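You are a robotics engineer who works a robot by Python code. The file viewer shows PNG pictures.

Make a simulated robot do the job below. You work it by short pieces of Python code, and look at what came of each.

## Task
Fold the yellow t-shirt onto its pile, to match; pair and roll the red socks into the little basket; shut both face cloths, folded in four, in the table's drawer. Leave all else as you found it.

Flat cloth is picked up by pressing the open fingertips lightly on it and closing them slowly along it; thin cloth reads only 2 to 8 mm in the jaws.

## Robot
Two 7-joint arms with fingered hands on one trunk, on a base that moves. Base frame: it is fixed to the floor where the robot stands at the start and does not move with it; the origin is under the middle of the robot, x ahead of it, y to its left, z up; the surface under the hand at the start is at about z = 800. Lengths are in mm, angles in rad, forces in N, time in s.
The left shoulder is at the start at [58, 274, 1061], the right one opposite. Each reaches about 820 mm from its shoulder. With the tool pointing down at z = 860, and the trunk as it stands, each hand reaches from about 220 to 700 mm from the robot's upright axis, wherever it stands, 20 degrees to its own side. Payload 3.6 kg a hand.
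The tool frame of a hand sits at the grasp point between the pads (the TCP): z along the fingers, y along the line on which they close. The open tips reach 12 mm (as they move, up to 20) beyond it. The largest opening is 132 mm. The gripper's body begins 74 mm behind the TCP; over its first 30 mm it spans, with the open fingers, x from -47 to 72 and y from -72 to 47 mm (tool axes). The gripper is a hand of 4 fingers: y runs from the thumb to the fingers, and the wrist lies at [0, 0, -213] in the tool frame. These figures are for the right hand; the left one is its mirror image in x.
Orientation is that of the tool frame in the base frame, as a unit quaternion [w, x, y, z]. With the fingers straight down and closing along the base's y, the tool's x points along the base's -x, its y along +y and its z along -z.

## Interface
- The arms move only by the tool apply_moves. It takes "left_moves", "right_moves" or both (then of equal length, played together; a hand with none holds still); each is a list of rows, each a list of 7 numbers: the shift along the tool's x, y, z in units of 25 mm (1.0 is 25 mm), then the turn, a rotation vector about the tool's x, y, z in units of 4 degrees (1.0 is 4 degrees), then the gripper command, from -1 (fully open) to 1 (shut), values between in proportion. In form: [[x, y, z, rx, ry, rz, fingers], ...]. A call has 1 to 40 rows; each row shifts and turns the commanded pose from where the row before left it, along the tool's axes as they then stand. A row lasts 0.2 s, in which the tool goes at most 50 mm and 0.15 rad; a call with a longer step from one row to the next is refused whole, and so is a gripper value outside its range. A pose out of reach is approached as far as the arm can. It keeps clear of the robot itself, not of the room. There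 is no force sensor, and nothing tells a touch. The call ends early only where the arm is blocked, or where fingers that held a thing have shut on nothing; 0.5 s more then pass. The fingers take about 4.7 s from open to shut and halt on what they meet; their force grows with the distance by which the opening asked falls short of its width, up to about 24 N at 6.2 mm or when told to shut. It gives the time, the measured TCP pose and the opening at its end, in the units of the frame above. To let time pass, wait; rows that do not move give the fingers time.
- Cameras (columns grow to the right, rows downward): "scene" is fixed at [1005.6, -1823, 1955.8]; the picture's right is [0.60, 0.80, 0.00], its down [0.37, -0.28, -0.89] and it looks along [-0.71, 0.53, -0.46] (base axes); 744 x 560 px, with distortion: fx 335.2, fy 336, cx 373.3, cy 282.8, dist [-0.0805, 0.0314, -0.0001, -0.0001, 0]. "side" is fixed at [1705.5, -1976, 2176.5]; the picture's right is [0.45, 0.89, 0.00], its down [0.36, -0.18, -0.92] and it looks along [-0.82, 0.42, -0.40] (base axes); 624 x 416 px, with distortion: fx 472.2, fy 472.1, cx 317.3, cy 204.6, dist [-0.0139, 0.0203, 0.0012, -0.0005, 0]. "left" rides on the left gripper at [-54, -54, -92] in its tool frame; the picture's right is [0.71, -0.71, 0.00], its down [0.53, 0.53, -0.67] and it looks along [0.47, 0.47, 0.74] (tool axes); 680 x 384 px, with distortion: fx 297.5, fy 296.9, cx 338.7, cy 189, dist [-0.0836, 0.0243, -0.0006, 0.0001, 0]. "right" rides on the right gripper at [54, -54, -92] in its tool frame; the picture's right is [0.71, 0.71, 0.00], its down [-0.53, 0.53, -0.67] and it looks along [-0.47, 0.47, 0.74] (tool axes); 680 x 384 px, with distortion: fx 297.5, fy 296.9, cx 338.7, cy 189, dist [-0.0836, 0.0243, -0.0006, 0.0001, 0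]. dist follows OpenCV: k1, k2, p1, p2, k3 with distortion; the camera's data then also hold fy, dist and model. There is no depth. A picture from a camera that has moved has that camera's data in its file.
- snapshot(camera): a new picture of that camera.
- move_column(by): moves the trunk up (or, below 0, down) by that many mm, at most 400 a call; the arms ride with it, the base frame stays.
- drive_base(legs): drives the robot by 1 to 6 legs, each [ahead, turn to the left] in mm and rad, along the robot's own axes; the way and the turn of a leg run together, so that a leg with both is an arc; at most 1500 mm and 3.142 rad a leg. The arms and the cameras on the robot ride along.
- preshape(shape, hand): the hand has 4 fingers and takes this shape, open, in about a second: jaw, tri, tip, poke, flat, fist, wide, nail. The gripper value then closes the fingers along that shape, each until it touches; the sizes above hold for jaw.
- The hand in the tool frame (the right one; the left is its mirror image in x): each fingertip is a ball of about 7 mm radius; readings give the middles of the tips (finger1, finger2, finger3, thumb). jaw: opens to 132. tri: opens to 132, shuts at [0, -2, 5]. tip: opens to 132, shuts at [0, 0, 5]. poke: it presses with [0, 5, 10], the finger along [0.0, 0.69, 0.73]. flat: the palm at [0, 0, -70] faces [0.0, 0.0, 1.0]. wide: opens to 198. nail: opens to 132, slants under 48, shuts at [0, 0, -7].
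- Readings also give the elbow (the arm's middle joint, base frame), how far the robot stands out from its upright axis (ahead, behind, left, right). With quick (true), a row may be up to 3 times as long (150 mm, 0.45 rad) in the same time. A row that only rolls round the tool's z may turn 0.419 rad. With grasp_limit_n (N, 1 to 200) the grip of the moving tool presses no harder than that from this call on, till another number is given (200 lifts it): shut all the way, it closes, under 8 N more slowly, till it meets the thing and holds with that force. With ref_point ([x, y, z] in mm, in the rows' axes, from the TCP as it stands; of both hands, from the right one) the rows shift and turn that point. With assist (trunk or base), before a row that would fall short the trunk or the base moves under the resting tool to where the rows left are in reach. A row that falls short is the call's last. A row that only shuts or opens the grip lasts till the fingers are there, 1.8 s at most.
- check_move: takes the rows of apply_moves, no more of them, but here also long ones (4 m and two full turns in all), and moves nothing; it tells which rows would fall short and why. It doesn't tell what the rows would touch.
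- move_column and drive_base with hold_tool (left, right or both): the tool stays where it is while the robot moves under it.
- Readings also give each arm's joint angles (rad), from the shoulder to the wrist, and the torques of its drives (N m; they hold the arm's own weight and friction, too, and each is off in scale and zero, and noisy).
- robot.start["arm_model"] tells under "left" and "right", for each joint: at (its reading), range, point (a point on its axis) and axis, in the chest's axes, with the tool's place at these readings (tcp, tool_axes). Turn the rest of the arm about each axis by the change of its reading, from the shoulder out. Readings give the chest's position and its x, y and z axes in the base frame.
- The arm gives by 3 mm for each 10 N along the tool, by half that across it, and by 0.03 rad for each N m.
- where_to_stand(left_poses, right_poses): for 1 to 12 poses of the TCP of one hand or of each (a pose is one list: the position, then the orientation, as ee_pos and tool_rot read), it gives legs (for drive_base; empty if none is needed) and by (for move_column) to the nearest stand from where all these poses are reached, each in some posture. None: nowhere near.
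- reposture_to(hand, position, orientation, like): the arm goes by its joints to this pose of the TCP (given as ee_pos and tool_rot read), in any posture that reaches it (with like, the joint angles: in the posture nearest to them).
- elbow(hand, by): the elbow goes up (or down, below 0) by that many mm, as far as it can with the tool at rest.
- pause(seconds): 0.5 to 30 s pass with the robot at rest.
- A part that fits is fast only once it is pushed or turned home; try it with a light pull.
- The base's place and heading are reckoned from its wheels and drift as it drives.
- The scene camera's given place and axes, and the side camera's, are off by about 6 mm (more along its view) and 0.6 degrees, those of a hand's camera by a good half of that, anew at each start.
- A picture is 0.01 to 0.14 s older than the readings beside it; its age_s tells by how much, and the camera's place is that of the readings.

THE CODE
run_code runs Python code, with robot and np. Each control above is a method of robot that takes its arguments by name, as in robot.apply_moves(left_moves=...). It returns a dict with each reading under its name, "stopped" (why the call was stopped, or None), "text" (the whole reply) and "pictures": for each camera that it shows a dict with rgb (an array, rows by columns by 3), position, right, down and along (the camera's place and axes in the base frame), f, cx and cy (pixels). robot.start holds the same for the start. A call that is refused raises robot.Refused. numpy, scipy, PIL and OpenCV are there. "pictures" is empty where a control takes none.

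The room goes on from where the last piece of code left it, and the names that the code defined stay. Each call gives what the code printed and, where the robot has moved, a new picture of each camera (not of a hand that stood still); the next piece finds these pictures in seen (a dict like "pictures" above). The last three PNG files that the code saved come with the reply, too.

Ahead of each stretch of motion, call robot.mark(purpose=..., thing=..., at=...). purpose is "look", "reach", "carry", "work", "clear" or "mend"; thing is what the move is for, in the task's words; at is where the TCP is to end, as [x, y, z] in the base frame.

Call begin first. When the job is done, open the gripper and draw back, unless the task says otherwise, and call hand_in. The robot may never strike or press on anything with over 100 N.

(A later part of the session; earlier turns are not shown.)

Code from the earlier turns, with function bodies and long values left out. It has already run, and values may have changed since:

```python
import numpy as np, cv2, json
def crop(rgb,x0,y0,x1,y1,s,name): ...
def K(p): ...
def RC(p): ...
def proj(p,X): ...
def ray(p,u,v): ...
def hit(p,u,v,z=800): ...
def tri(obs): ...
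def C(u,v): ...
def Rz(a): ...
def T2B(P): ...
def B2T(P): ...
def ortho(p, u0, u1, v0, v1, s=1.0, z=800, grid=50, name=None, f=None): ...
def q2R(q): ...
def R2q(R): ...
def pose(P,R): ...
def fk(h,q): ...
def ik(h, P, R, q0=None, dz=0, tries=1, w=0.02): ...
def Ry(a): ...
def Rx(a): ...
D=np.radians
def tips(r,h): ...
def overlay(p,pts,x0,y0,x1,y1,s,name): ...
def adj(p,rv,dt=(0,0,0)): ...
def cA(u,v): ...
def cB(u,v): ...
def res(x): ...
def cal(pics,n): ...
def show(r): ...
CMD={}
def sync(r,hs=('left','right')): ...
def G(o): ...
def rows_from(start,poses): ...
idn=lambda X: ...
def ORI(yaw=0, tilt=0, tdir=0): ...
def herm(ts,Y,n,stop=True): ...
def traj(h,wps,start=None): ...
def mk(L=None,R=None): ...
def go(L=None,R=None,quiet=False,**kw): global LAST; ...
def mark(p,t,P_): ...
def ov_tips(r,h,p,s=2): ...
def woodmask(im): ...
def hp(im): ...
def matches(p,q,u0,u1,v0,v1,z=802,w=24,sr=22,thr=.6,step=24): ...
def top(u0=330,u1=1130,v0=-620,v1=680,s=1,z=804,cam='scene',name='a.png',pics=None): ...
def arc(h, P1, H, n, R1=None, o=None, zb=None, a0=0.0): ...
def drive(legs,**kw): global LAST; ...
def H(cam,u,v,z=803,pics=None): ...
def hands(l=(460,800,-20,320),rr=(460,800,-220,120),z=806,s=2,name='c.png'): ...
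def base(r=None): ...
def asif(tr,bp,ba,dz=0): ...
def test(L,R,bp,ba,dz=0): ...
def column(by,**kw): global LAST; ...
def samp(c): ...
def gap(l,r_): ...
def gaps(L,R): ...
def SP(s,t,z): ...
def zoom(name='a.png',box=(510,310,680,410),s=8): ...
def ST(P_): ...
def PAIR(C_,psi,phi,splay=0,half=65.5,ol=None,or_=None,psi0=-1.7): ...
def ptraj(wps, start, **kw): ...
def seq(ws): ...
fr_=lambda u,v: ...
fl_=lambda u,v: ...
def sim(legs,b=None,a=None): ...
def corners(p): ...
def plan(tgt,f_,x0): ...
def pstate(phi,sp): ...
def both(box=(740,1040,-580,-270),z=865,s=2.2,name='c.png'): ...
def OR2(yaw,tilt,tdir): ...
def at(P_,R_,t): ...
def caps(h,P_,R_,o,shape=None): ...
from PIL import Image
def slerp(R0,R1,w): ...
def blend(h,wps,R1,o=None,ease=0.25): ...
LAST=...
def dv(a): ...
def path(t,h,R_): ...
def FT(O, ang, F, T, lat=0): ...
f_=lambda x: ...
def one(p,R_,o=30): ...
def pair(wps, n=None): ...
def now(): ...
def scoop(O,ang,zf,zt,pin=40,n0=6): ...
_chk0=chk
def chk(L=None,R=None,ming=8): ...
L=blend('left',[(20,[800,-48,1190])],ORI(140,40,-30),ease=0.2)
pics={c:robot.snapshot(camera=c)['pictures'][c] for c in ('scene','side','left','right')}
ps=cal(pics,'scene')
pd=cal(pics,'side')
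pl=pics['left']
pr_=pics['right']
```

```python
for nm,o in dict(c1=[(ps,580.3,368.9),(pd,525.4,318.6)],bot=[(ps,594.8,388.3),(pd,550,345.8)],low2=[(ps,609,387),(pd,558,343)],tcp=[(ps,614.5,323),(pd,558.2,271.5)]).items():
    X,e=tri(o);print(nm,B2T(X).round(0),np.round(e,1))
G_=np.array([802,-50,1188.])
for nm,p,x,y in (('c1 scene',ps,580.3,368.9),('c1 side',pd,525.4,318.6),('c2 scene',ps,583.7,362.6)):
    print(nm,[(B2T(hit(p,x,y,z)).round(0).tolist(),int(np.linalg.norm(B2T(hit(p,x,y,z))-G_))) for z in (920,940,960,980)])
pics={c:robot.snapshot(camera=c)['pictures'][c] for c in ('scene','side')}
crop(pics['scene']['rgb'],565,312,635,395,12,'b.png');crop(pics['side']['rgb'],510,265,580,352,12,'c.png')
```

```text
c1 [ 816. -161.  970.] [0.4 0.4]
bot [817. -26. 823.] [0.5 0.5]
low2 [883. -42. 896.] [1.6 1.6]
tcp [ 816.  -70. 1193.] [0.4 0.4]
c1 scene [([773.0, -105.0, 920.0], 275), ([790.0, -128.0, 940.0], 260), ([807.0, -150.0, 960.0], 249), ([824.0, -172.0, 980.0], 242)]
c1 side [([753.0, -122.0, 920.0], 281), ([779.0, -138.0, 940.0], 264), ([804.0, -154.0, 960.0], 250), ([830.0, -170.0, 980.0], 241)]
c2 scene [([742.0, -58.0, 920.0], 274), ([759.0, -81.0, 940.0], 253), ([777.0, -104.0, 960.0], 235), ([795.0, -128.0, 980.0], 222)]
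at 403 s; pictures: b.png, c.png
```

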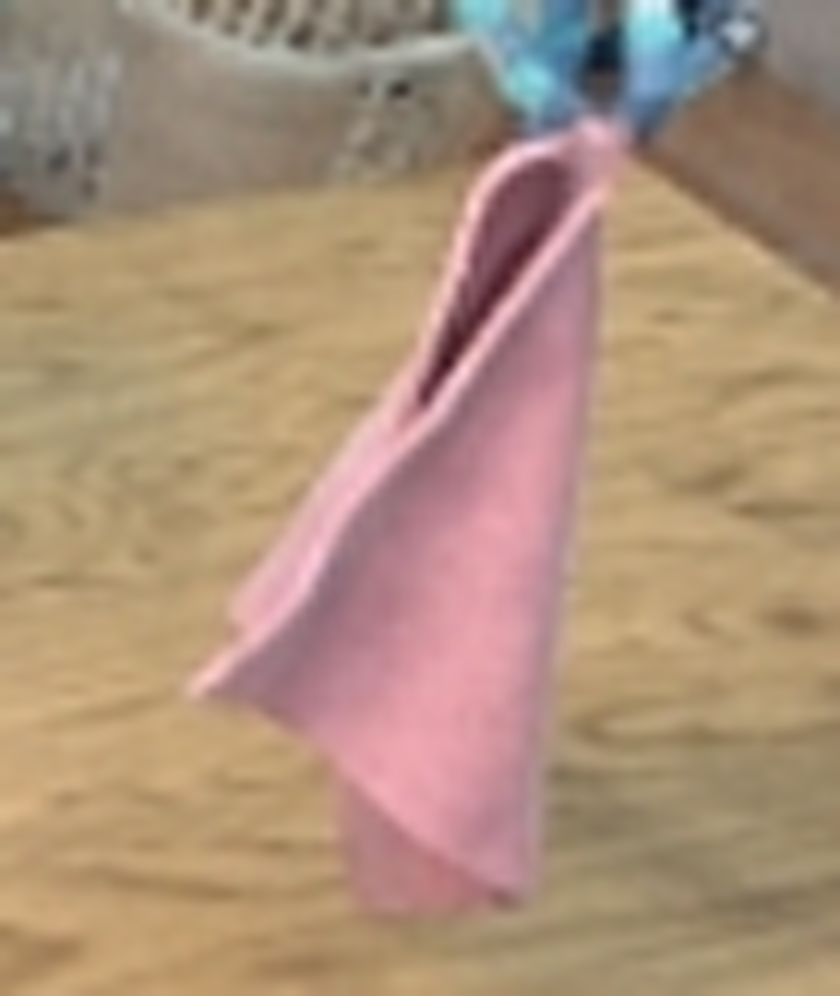

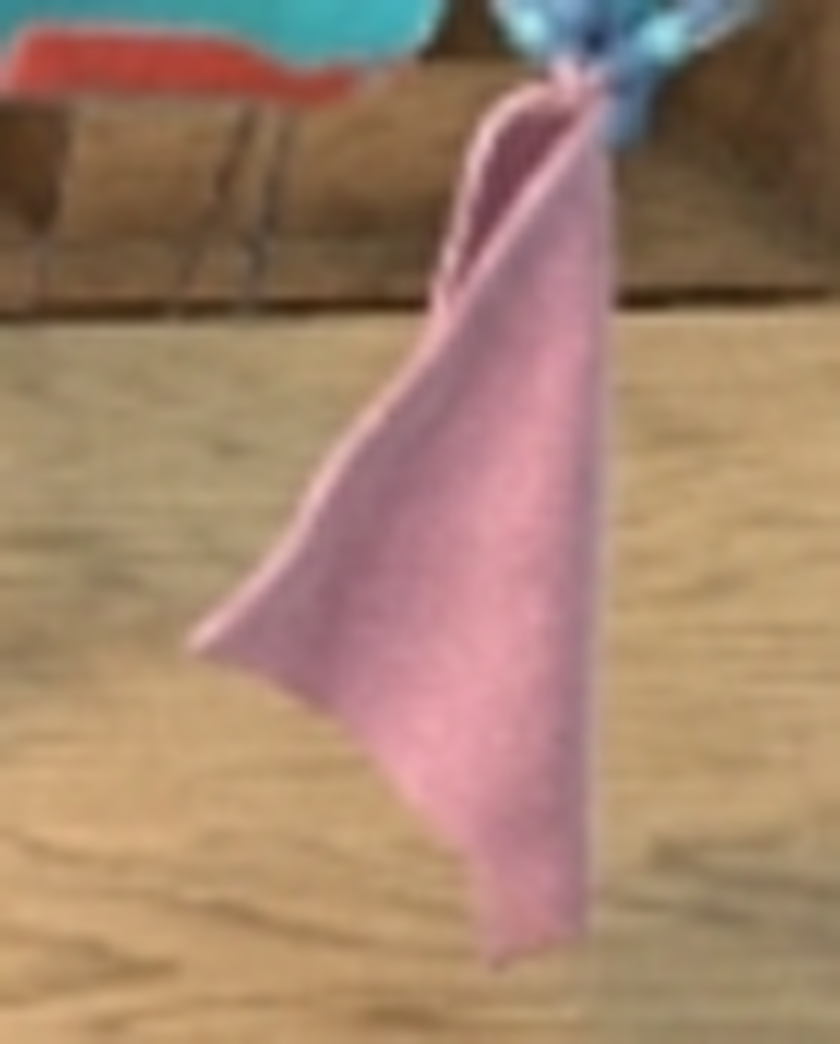

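```python
C1=np.array([805,-150,962.])
Rp=ORI(245,82,65)
mark('reach','face cloth (pink)',C1+20*dv(65))
R=blend('right',[(7,[630,-250,965],None,50),(17,C1-65*dv(65)+[0,0,12],None,62)],Rp,ease=0.2)
if chk(None,R):
    r=go(None,R)
    zoom('a.png',(520,280,660,410),7)
    crop(robot.snapshot(camera='side')['pictures']['side']['rgb'],460,230,600,360,7,'b.png')
```

```text
gaps 170.0
right_moves 17 max step 20.5 max rot 0.12
every row is in reach
right at [ 777.7 -209.   974. ] err [ 0.2 -0.1  0. ] [ 0.005 -0.004  0.003] open 59.4 tips [[96.1, 0.1, -9.1], [0.1, 37.4, 6.0], [-95.9, -0.4, -8.4], [-1.0, -36.4, 5.6]] q [ 0.95  0.74 -0.59  1.22 -0.86  0.89 -2.81]
at 407 s; pictures: scene, right, side, a.png, b.png
```

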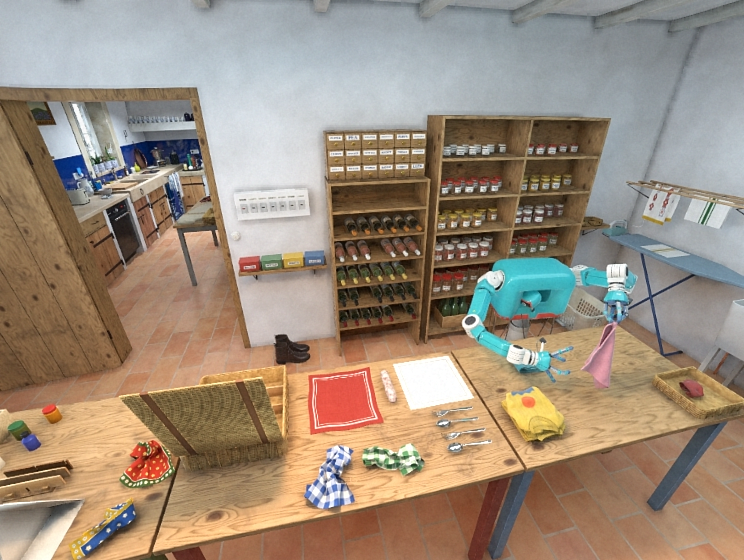

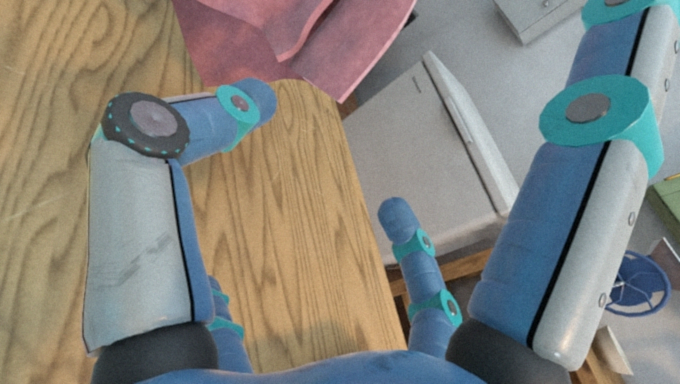

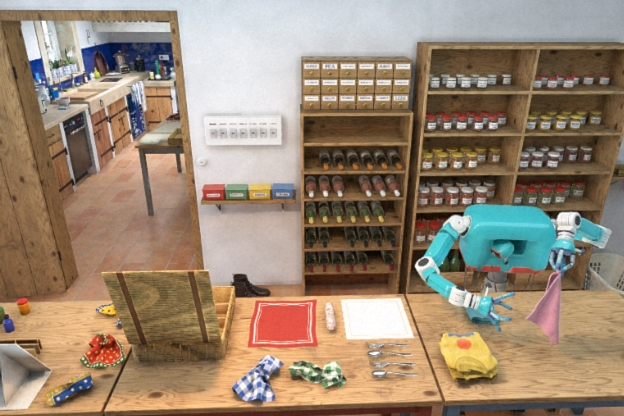

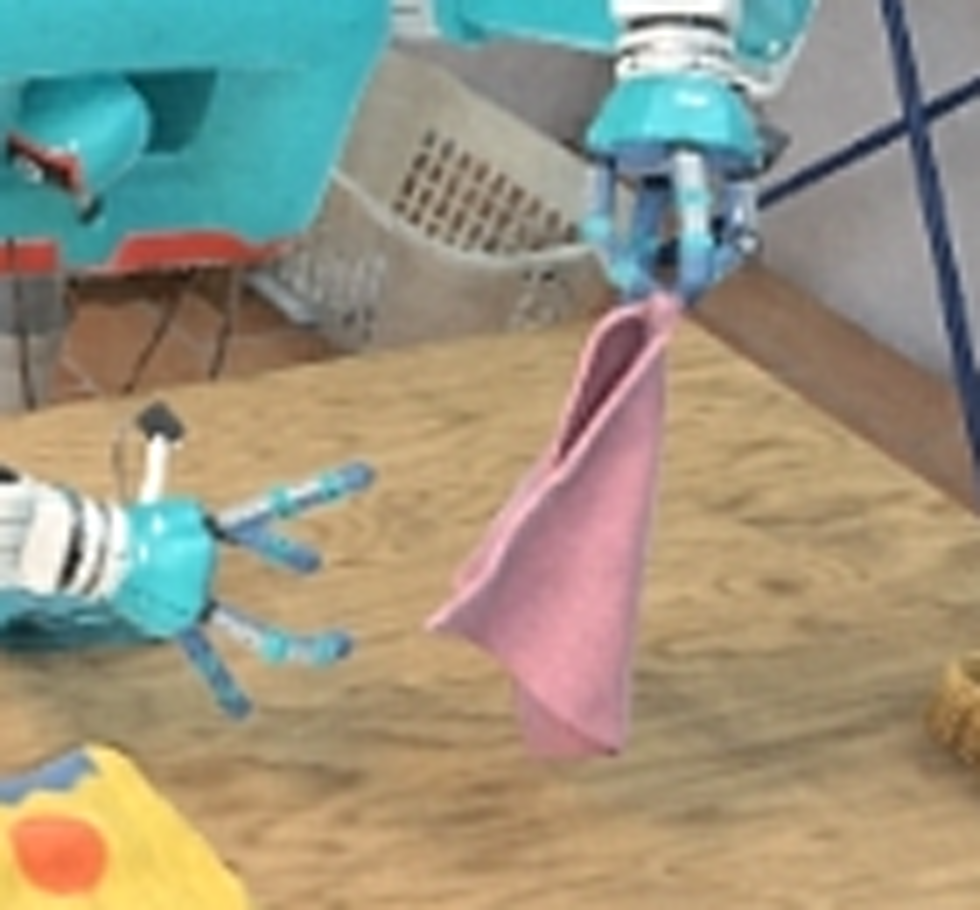

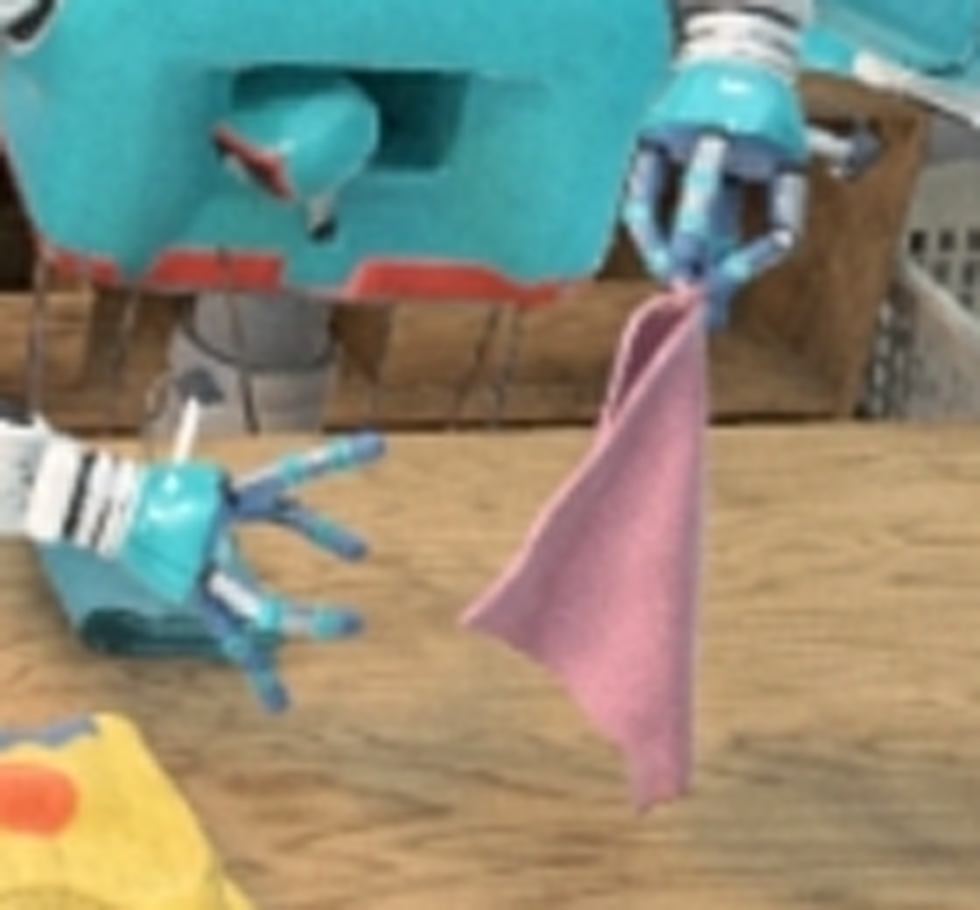

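```python
pics={c:robot.snapshot(camera=c)['pictures'][c] for c in ('scene','side','right')}
ps=cal(pics,'scene');pd=cal(pics,'side');pr_=pics['right']
crop(pr_['rgb'],160,0,430,130,5,'a.png')
for px in ((280,62),(340,103)):
    X,e=tri([(ps,580.4,369.2),(pd,525.4,318.6),(pr_,*px)]);print(px,B2T(X).round(0),np.round(e,1))
for nm,P_ in dict(c1=C1,grip=G_,e1=C1+0.2*(G_-C1),low2=[883,-42,896],c2=[762,-85,943],bot=[817,-26,823]).items(): print(nm,proj(pr_,T2B(P_)).round(0))
# check of the fixed cameras against the right fingertips
tp=tips(LAST,'right');print(np.round(tp,0))
print([ (proj(ps,T2B(t)).round(1).tolist(),proj(pd,T2B(t)).round(1).tolist()) for t in tp])
```

```text
(280, 62) [ 783. -129.  944.] [ 9.8 10.8 12.7]
(340, 103) [ 808. -152.  963.] [3.  3.6 4.6]
c1 [334. 107.]
grip [ 1786. -2366.]
e1 [385.  28.]
low2 [320.  93.]
c2 [242.  21.]
bot [226. 100.]
[[ 630. -503. 1070.]
 [ 656. -529.  973.]
 [ 611. -519.  880.]
 [ 607. -474.  972.]]
[([492.0, 336.5], [434.1, 275.5]), ([486.1, 358.6], [427.5, 297.8]), ([480.0, 367.4], [425.0, 309.1]), ([491.4, 349.9], [436.5, 291.3])]
at 407 s; pictures: a.png
```

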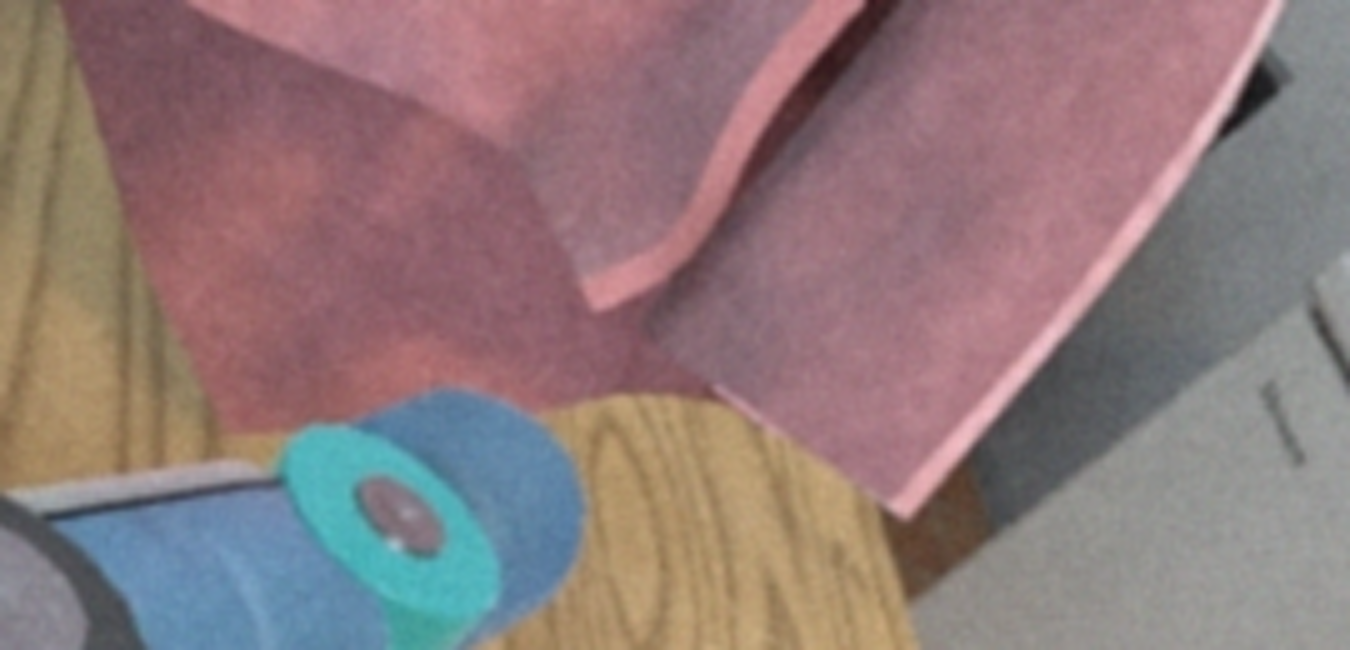

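```python
tp=[B2T(t) for t in tips(LAST,'right')];print(np.round(tp,0))
obs={0:((520+365/7,280+474/7),(460+375/7,230+443/7)),1:((520+342/7,280+645/7),(460+350/7,230+622/7)),2:((520+242/7,280+708/7),(460+277/7,230+700/7)),3:((520+308/7,280+563/7),(460+355/7,230+545/7))}
offs=[]
for i,(a,b) in obs.items():
    X,e=tri([(ps,*a),(pd,*b)]);print(i,(tp[i]-B2T(X)).round(0),(proj(ps,T2B(tp[i]))-a).round(1),(proj(pd,T2B(tp[i]))-b).round(1));offs.append(np.r_[proj(ps,T2B(tp[i]))-a,proj(pd,T2B(tp[i]))-b])
o=np.mean(offs,0);print(o)
X,e=tri([(ps,580.4+o[0],369.2+o[1]),(pd,525.4+o[2],318.6+o[3]),(pr_,340,103),(pr_,340,103),(pr_,340,103)]);C1=B2T(X);print('c1',C1.round(0),np.round(e,1))
X,e=tri([(ps,584.6+o[0],363+o[1]),(pr_,280,62)]);print('c2',B2T(X).round(0),np.round(e,1))
def edge(px,pts):
    best=None
    for (x0,y0),(x1,y1) in zip(pts[:-1],pts[1:]):
        for t in np.linspace(0,1,21):
            X,e=tri([(pd,x0+(x1-x0)*t+o[2],y0+(y1-y0)*t+o[3]),(pr_,*px)])
            if best is None or e[0]<best[0]:best=(e[0],B2T(X).round(0))
    return best
up=[(525.4,318.6),(533.5,310.5),(537.5,303),(545,293.5)];lo=[(525.4,318.6),(532,321),(539,325.5),(549,336)]
for px in ((378,57),(414,3)):print('upper',edge(px,up))
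for px in ((320,89),(302,76),(290,66)):print('lower',edge(px,lo))
```

```text
[[ 779. -206. 1070.]
 [ 814. -219.  973.]
 [ 769. -228.  880.]
 [ 747. -189.  972.]]
0 [-12.  15.  -8.] [ 0.2 -0.9] [ 1.8 -0.1]
1 [-13.  14.  -6.] [ 0.2 -1.8] [ 1.7 -0.9]
2 [-16.  16. -10.] [ 0.1 -1.5] [ 1.8 -0.8]
3 [-12.  12.  -8.] [ 0.1 -1.1] [1.1 0.3]
[ 0.1689677  -1.3204222   1.59631125 -0.40023494]
c1 [ 807. -149.  965.] [0.8 1.3 0.6 0.6 0.6]
c2 [ 780. -109.  958.] [10.8 10.8]
upper (np.float64(0.5594419524384683), array([ 812., -134.,  995.]))
upper (np.float64(0.2065242854651537), array([ 812., -121., 1024.]))
lower (np.float64(0.0427081772943545), array([858., -67., 915.]))
lower (np.float64(0.008335242171307568), array([ 809., -102.,  940.]))
lower (np.float64(1.543253747551576), array([809., -84., 930.]))
at 407 s; pictures: none, as the robot has not moved
```

```python
Rq=ORI(250,82,70)
R=traj('right',[(5,[803,-168,973],Rq,42),(9,[809,-134,972],Rq,24),(11,[809.5,-123,972],Rq,16),(15,None,None,0),(16,None,None,0)])
if chk(None,R):
    r=go(None,R)
    zoom('a.png',(520,280,660,410),7)
```

```text
gaps 116.0
right_moves 16 max step 12.6 max rot 0.026
every row is in reach
right at [ 809.9 -123.6  972.7] err [ 0.4 -0.6  0.7] [ 0.002  0.003 -0.006] open 13.7 tips [[77.0, -0.3, 3.0], [0.7, 4.1, 0.5], [-78.0, 0.4, 2.9], [-0.4, -8.2, 2.1]] q [ 1.11  0.51 -0.65  0.97 -0.89  0.93 -2.87]
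at 411 s; pictures: scene, right, side, a.png
```

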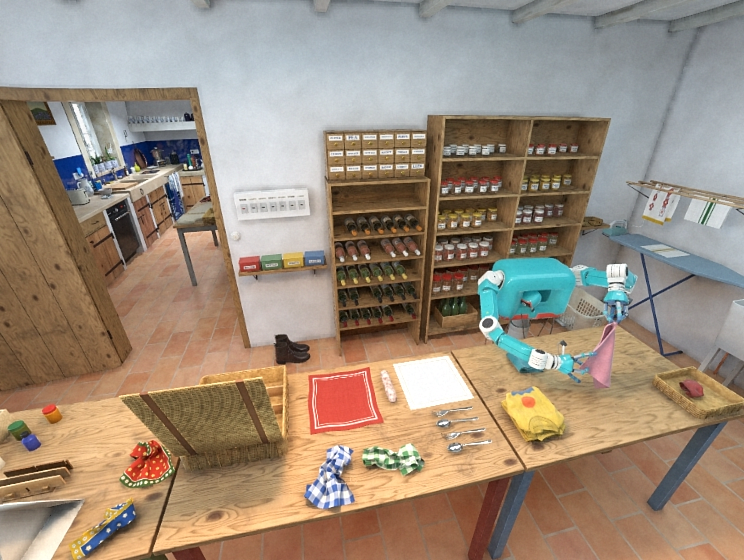

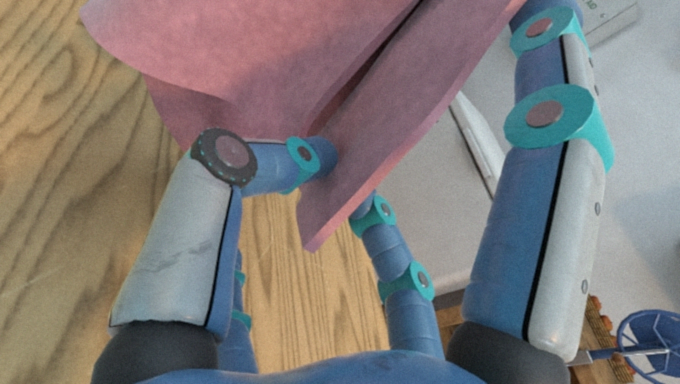

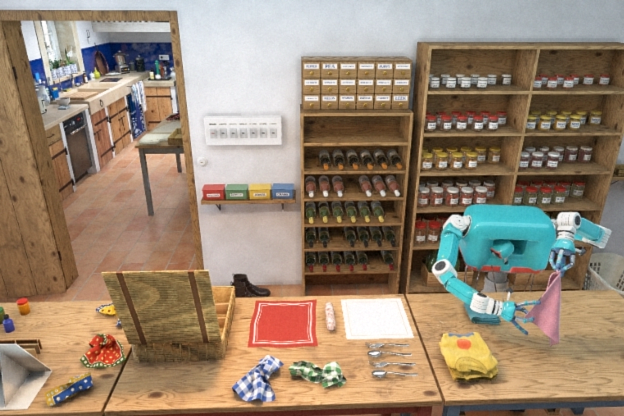

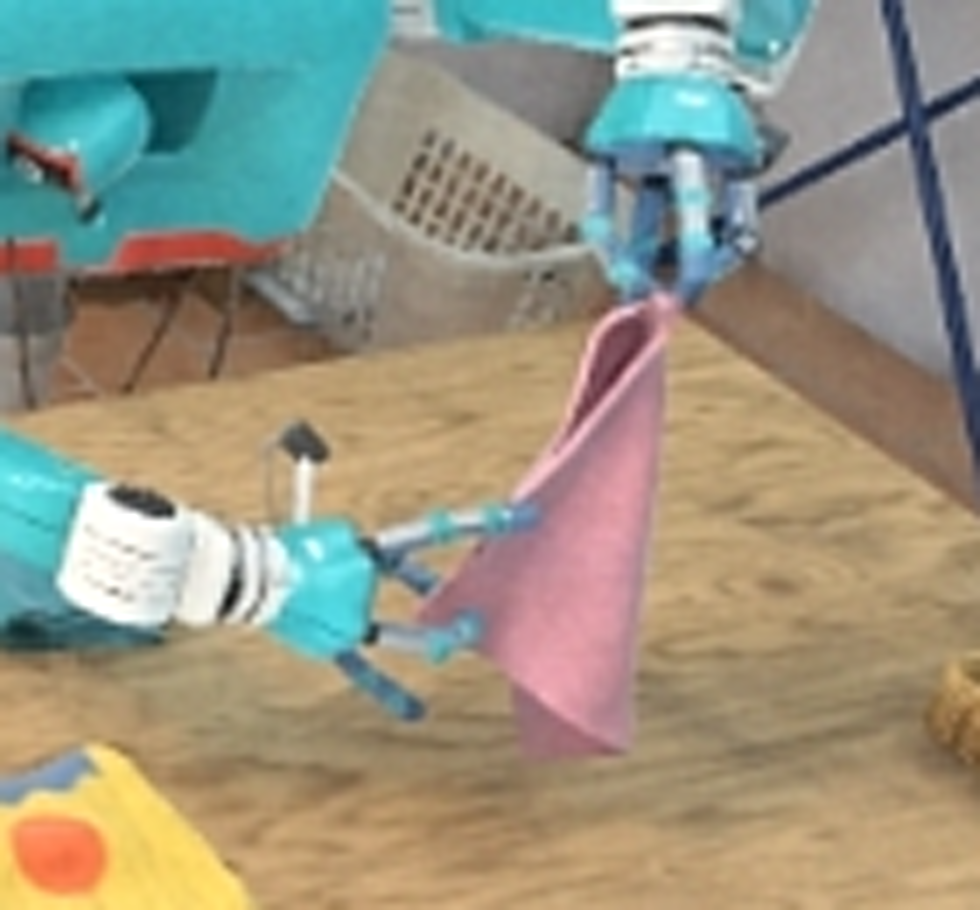

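```python
a,b=CMD['left'][0],CMD['right'][0];c0=(a+b)/2;e0=(a-b);d0=np.linalg.norm(e0);e0/=d0
c1_=np.array([500,80,1092.]);e1=np.array([0,1.,0]);RL1=ORI(20,20,0);RR1=ORI(268,20,10)
n=26;L=[];R=[]
for i in range(1,n+1):
    s=i/n;w=.3*s+.7*(3*s*s-2*s**3);s2=min(1,s*1.25);w2=.3*s2+.7*(3*s2*s2-2*s2**3)
    e=e0*(1-w2)+e1*w2;e/=np.linalg.norm(e);c=c0+(c1_-c0)*w+[0,0,25*np.sin(np.pi*w)];sp=d0+(224-d0)*min(1,3*s)
    L.append((c+e*sp/2,slerp(CMD['left'][1],RL1,w),0));R.append((c-e*sp/2,slerp(CMD['right'][1],RR1,w2),0))
mark('work','face cloth (pink)',L[-1][0])
if chk(L,R):
    r=go(L,R)
    zoom('a.png',(510,250,670,400),7)
    crop(robot.snapshot(camera='side')['pictures']['side']['rgb'],474,200,624,340,7,'b.png')
```

```text
gaps [114, 113, 112, 110, 109, 108, 107, 107, 103, 89, 75, 62, 53, 49, 49, 54, 61, 69, 77, 85, 82, 79, 77, 75, 74, 73]
left_moves 26 max step 21.7 max rot 0.113
right_moves 26 max step 19.4 max rot 0.089
every row is in reach
left at [ 500.2  191.6 1092. ] err [ 0.2 -0.4  0. ] [-0.004 -0.003  0.003] open 10.6 tips [[-74.8, -0.5, 4.2], [0.0, 3.9, 1.4], [76.2, 0.1, 4.0], [-0.1, -7.6, 2.8]] q [ 1.8   1.3  -0.81  2.44 -1.13  1.79  0.54]
right at [ 500.4  -31.9 1092. ] err [0.4 0.1 0. ] [ 0.001 -0.003 -0.005] open 13.7 tips [[76.1, 0.0, 4.9], [0.7, 4.1, 0.5], [-74.8, -0.8, 3.7], [-0.4, -8.2, 2.1]] q [ 2.15  0.67 -1.21  2.   -1.3   1.5  -1.39]
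at 417 s; pictures: scene, right, left, side, a.png, b.png
```

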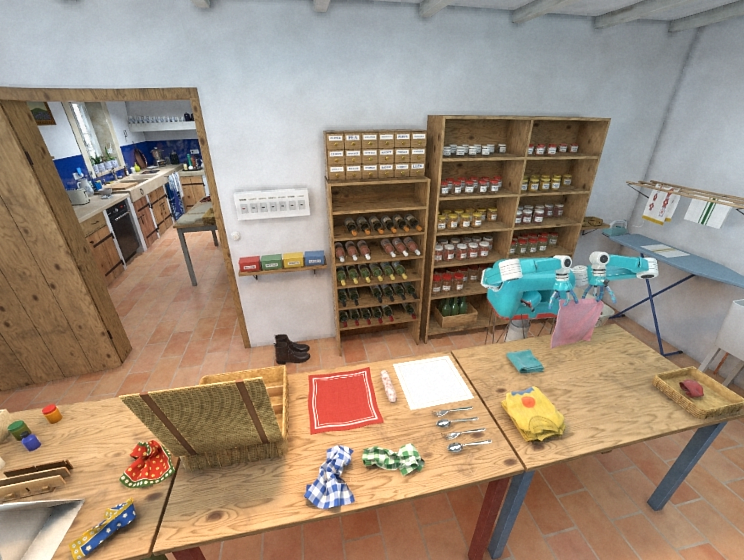

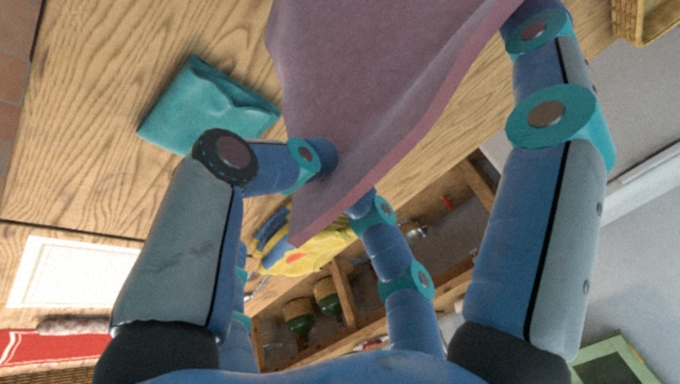

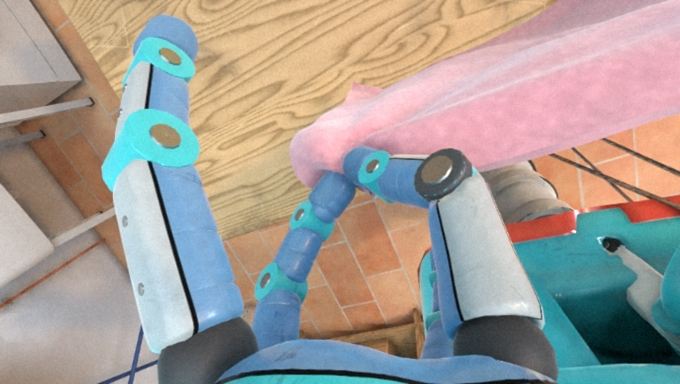

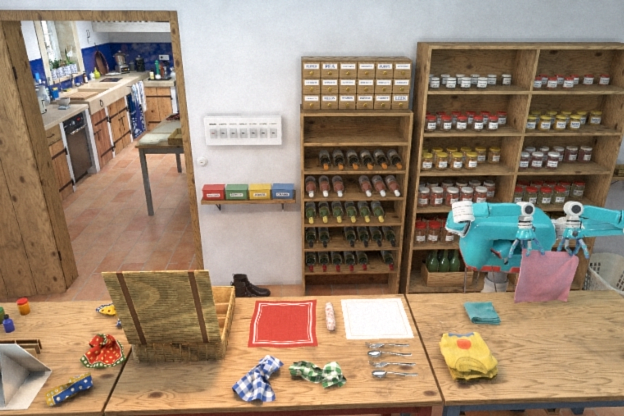

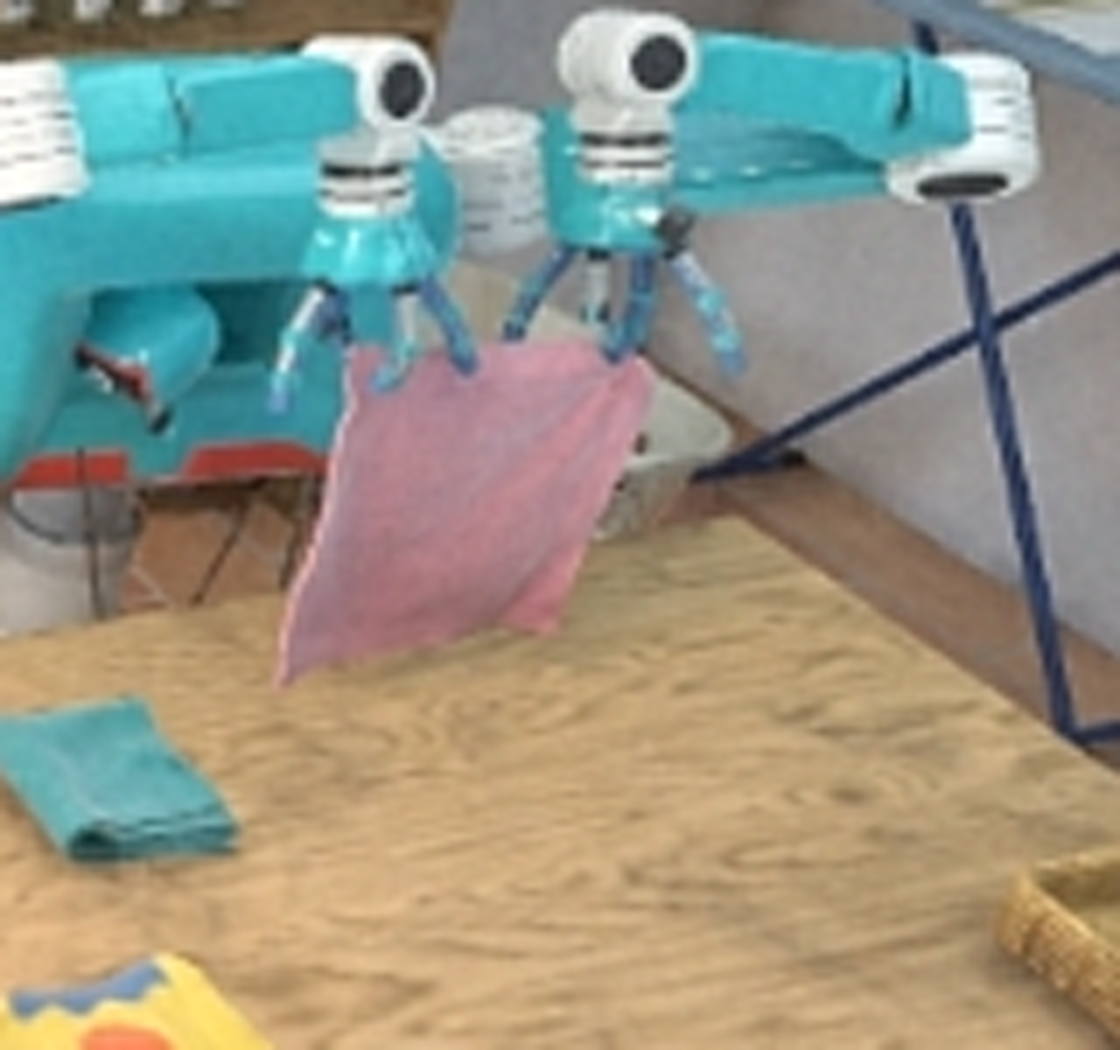

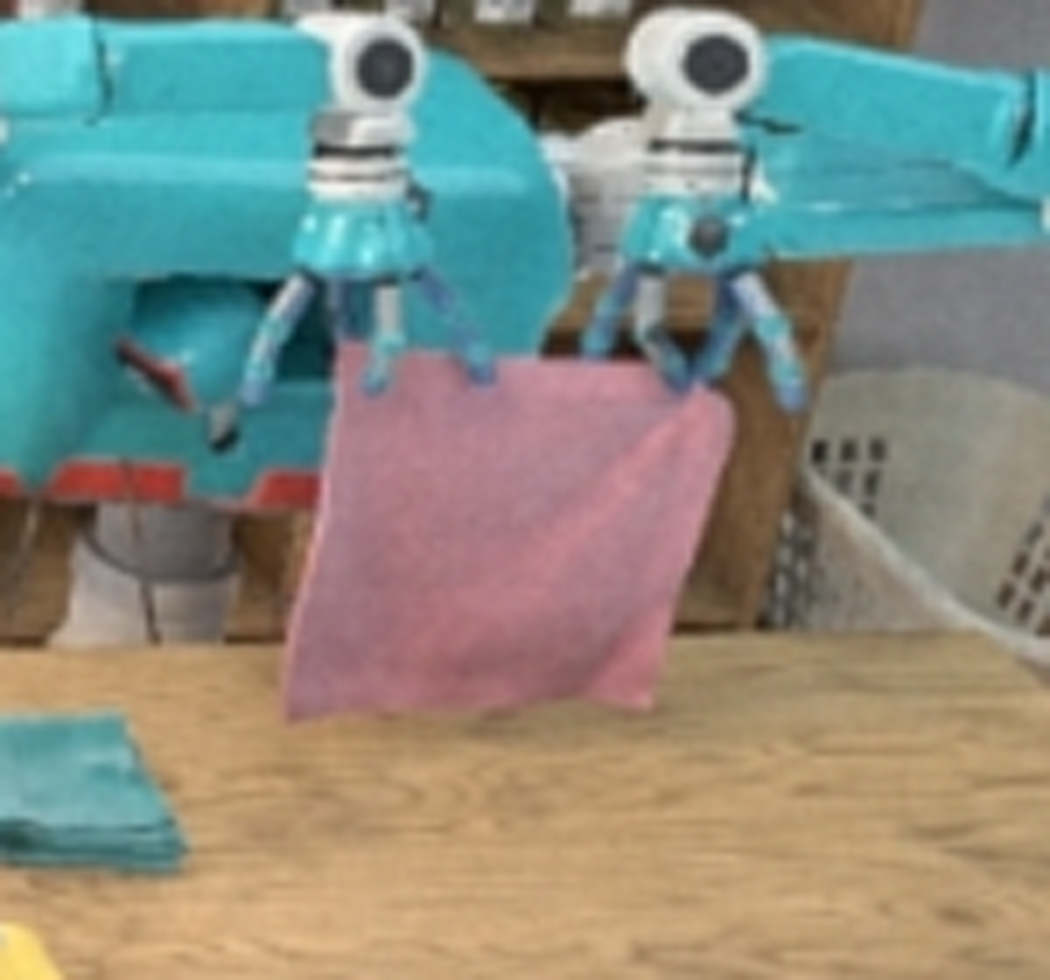

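```python
zoom('a.png',(470,230,720,430),5)
P_={c:robot.snapshot(camera=c)['pictures'][c] for c in ('left','right','side')}
Image.fromarray(np.vstack([P_['left']['rgb'],P_['right']['rgb']])).resize((1020,1152)).save('b.png')
top(330,1100,-600,600,1,804,name='c.png')
print(base(), LAST['left_opening'],LAST['right_opening'])
```

```text
(array([173.14378479,   9.36801943,   0.        ]), np.float64(-0.1356116380253496)) 10.6 13.7
at 419 s; pictures: a.png, b.png, c.png
```

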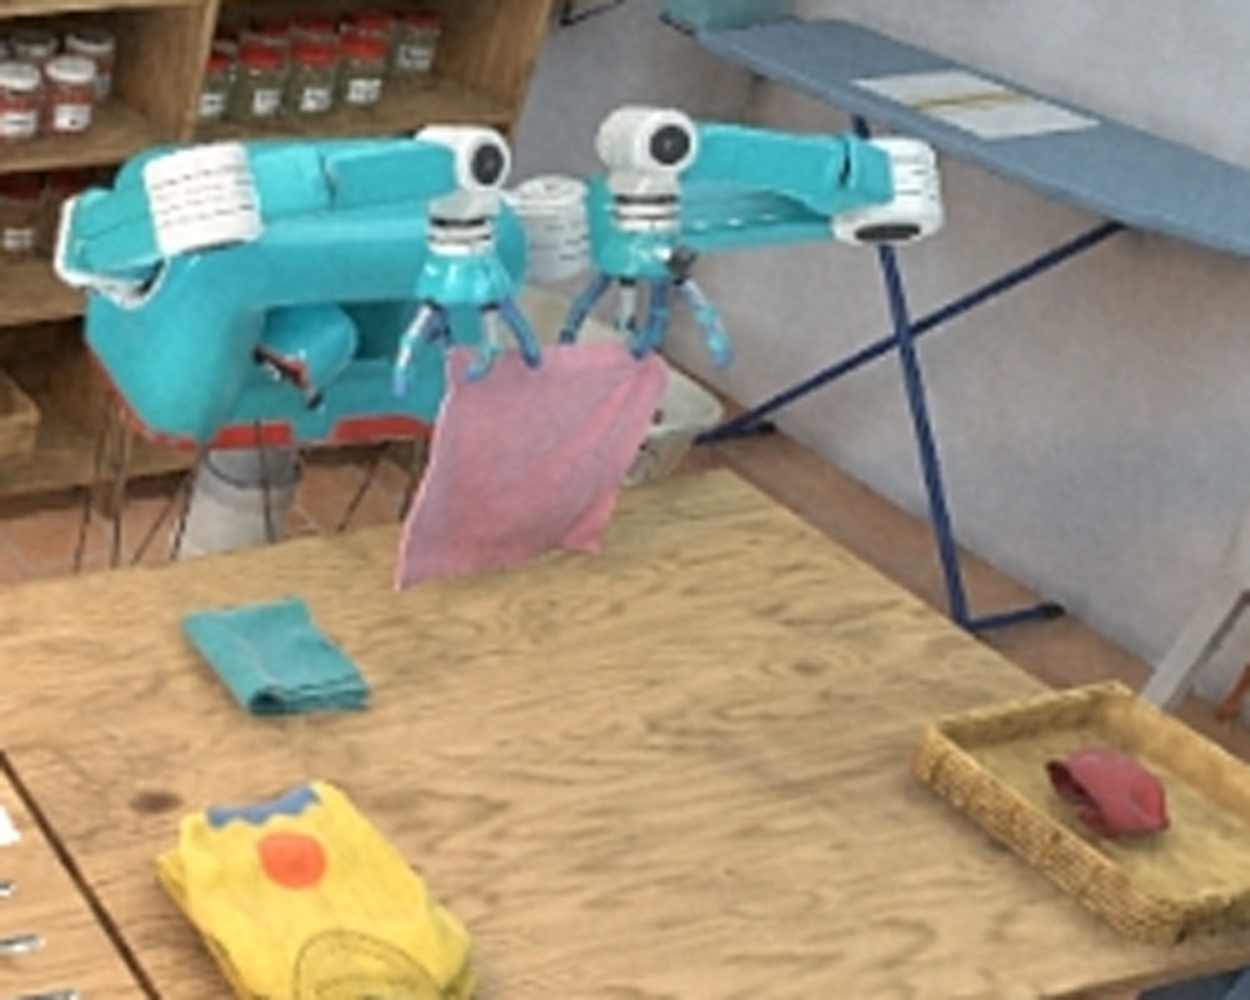

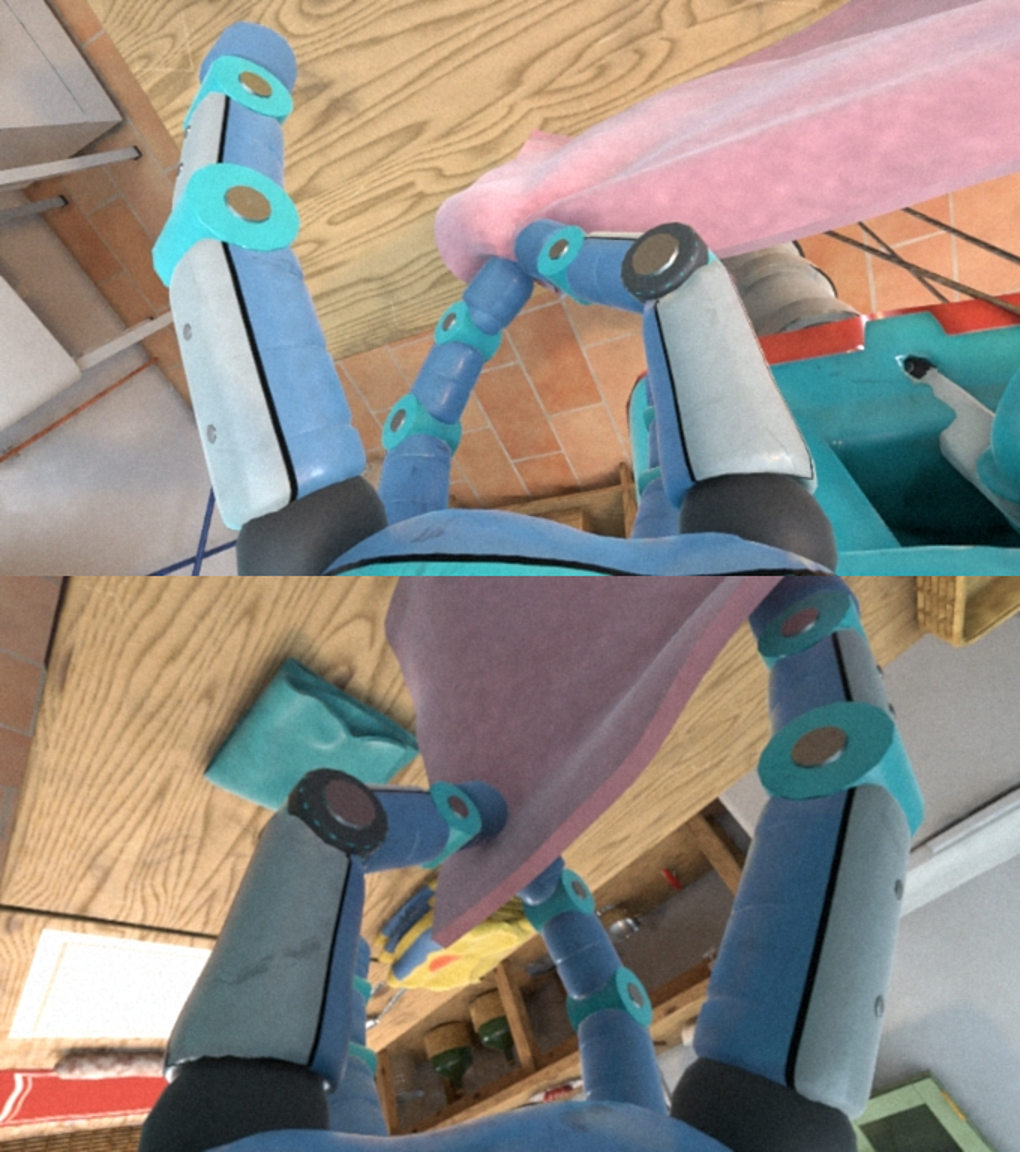

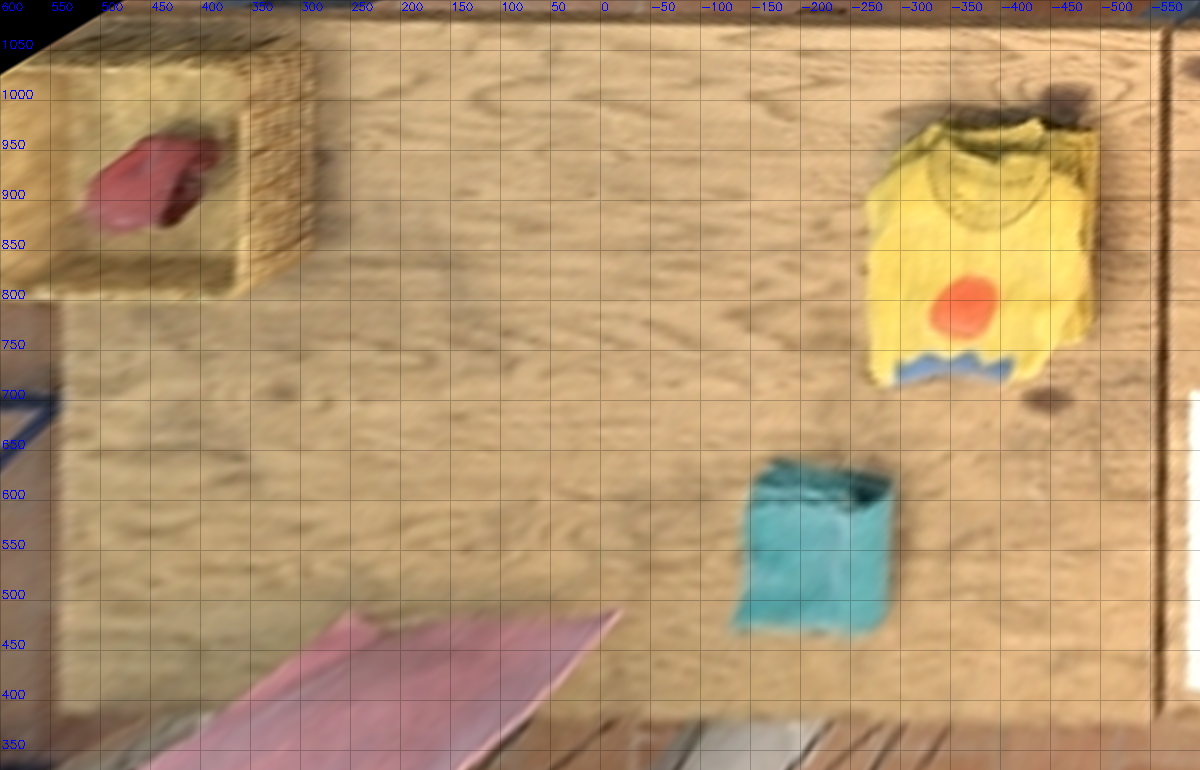

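```python
def two(cw,RL,RR,sp=224):
    L=blend('left',[(n,(u,v+sp/2,z)) for n,(u,v,z) in cw],RL);R=blend('right',[(n,(u,v-sp/2,z)) for n,(u,v,z) in cw],RR);return L,R
L,R=two([(4,(524,80,1060)),(9,(615,80,992)),(15,(690,80,935))],ORI(-5,8,0),ORI(270,15,0),222)
if chk(L,R):
    mark('work','pink face cloth',(690,80,935));r=go(L,R)
    zoom('a.png',(470,250,720,430),5);top(400,850,-200,350,2,804,name='b.png');hands((440,780,20,360),(440,780,-200,140))
```

```text
gaps 69.0
left_moves 15 max step 26.0 max rot 0.036
right_moves 15 max step 26.0 max rot 0.008
every row is in reach
left at [691.  190.3 935.5] err [ 1.  -0.7  0.5] [ 0.001 -0.     0.   ] open 10.6 tips [[-74.8, -0.5, 4.2], [0.0, 3.9, 1.4], [76.2, 0.1, 4.0], [-0.1, -7.6, 2.8]] q [ 1.4   1.09 -1.08  1.85 -1.62  1.61 -0.47]
right at [690.7 -31.7 935.1] err [ 0.7 -0.7  0.1] [ 0.001 -0.005 -0.003] open 13.7 tips [[76.1, 0.0, 4.9], [0.7, 4.1, 0.5], [-74.8, -0.8, 3.7], [-0.4, -8.2, 2.1]] q [ 1.84  0.39 -1.48  1.36 -1.56  1.34 -1.92]
at 422 s; pictures: scene, right, left, side, a.png, b.png, c.png
```

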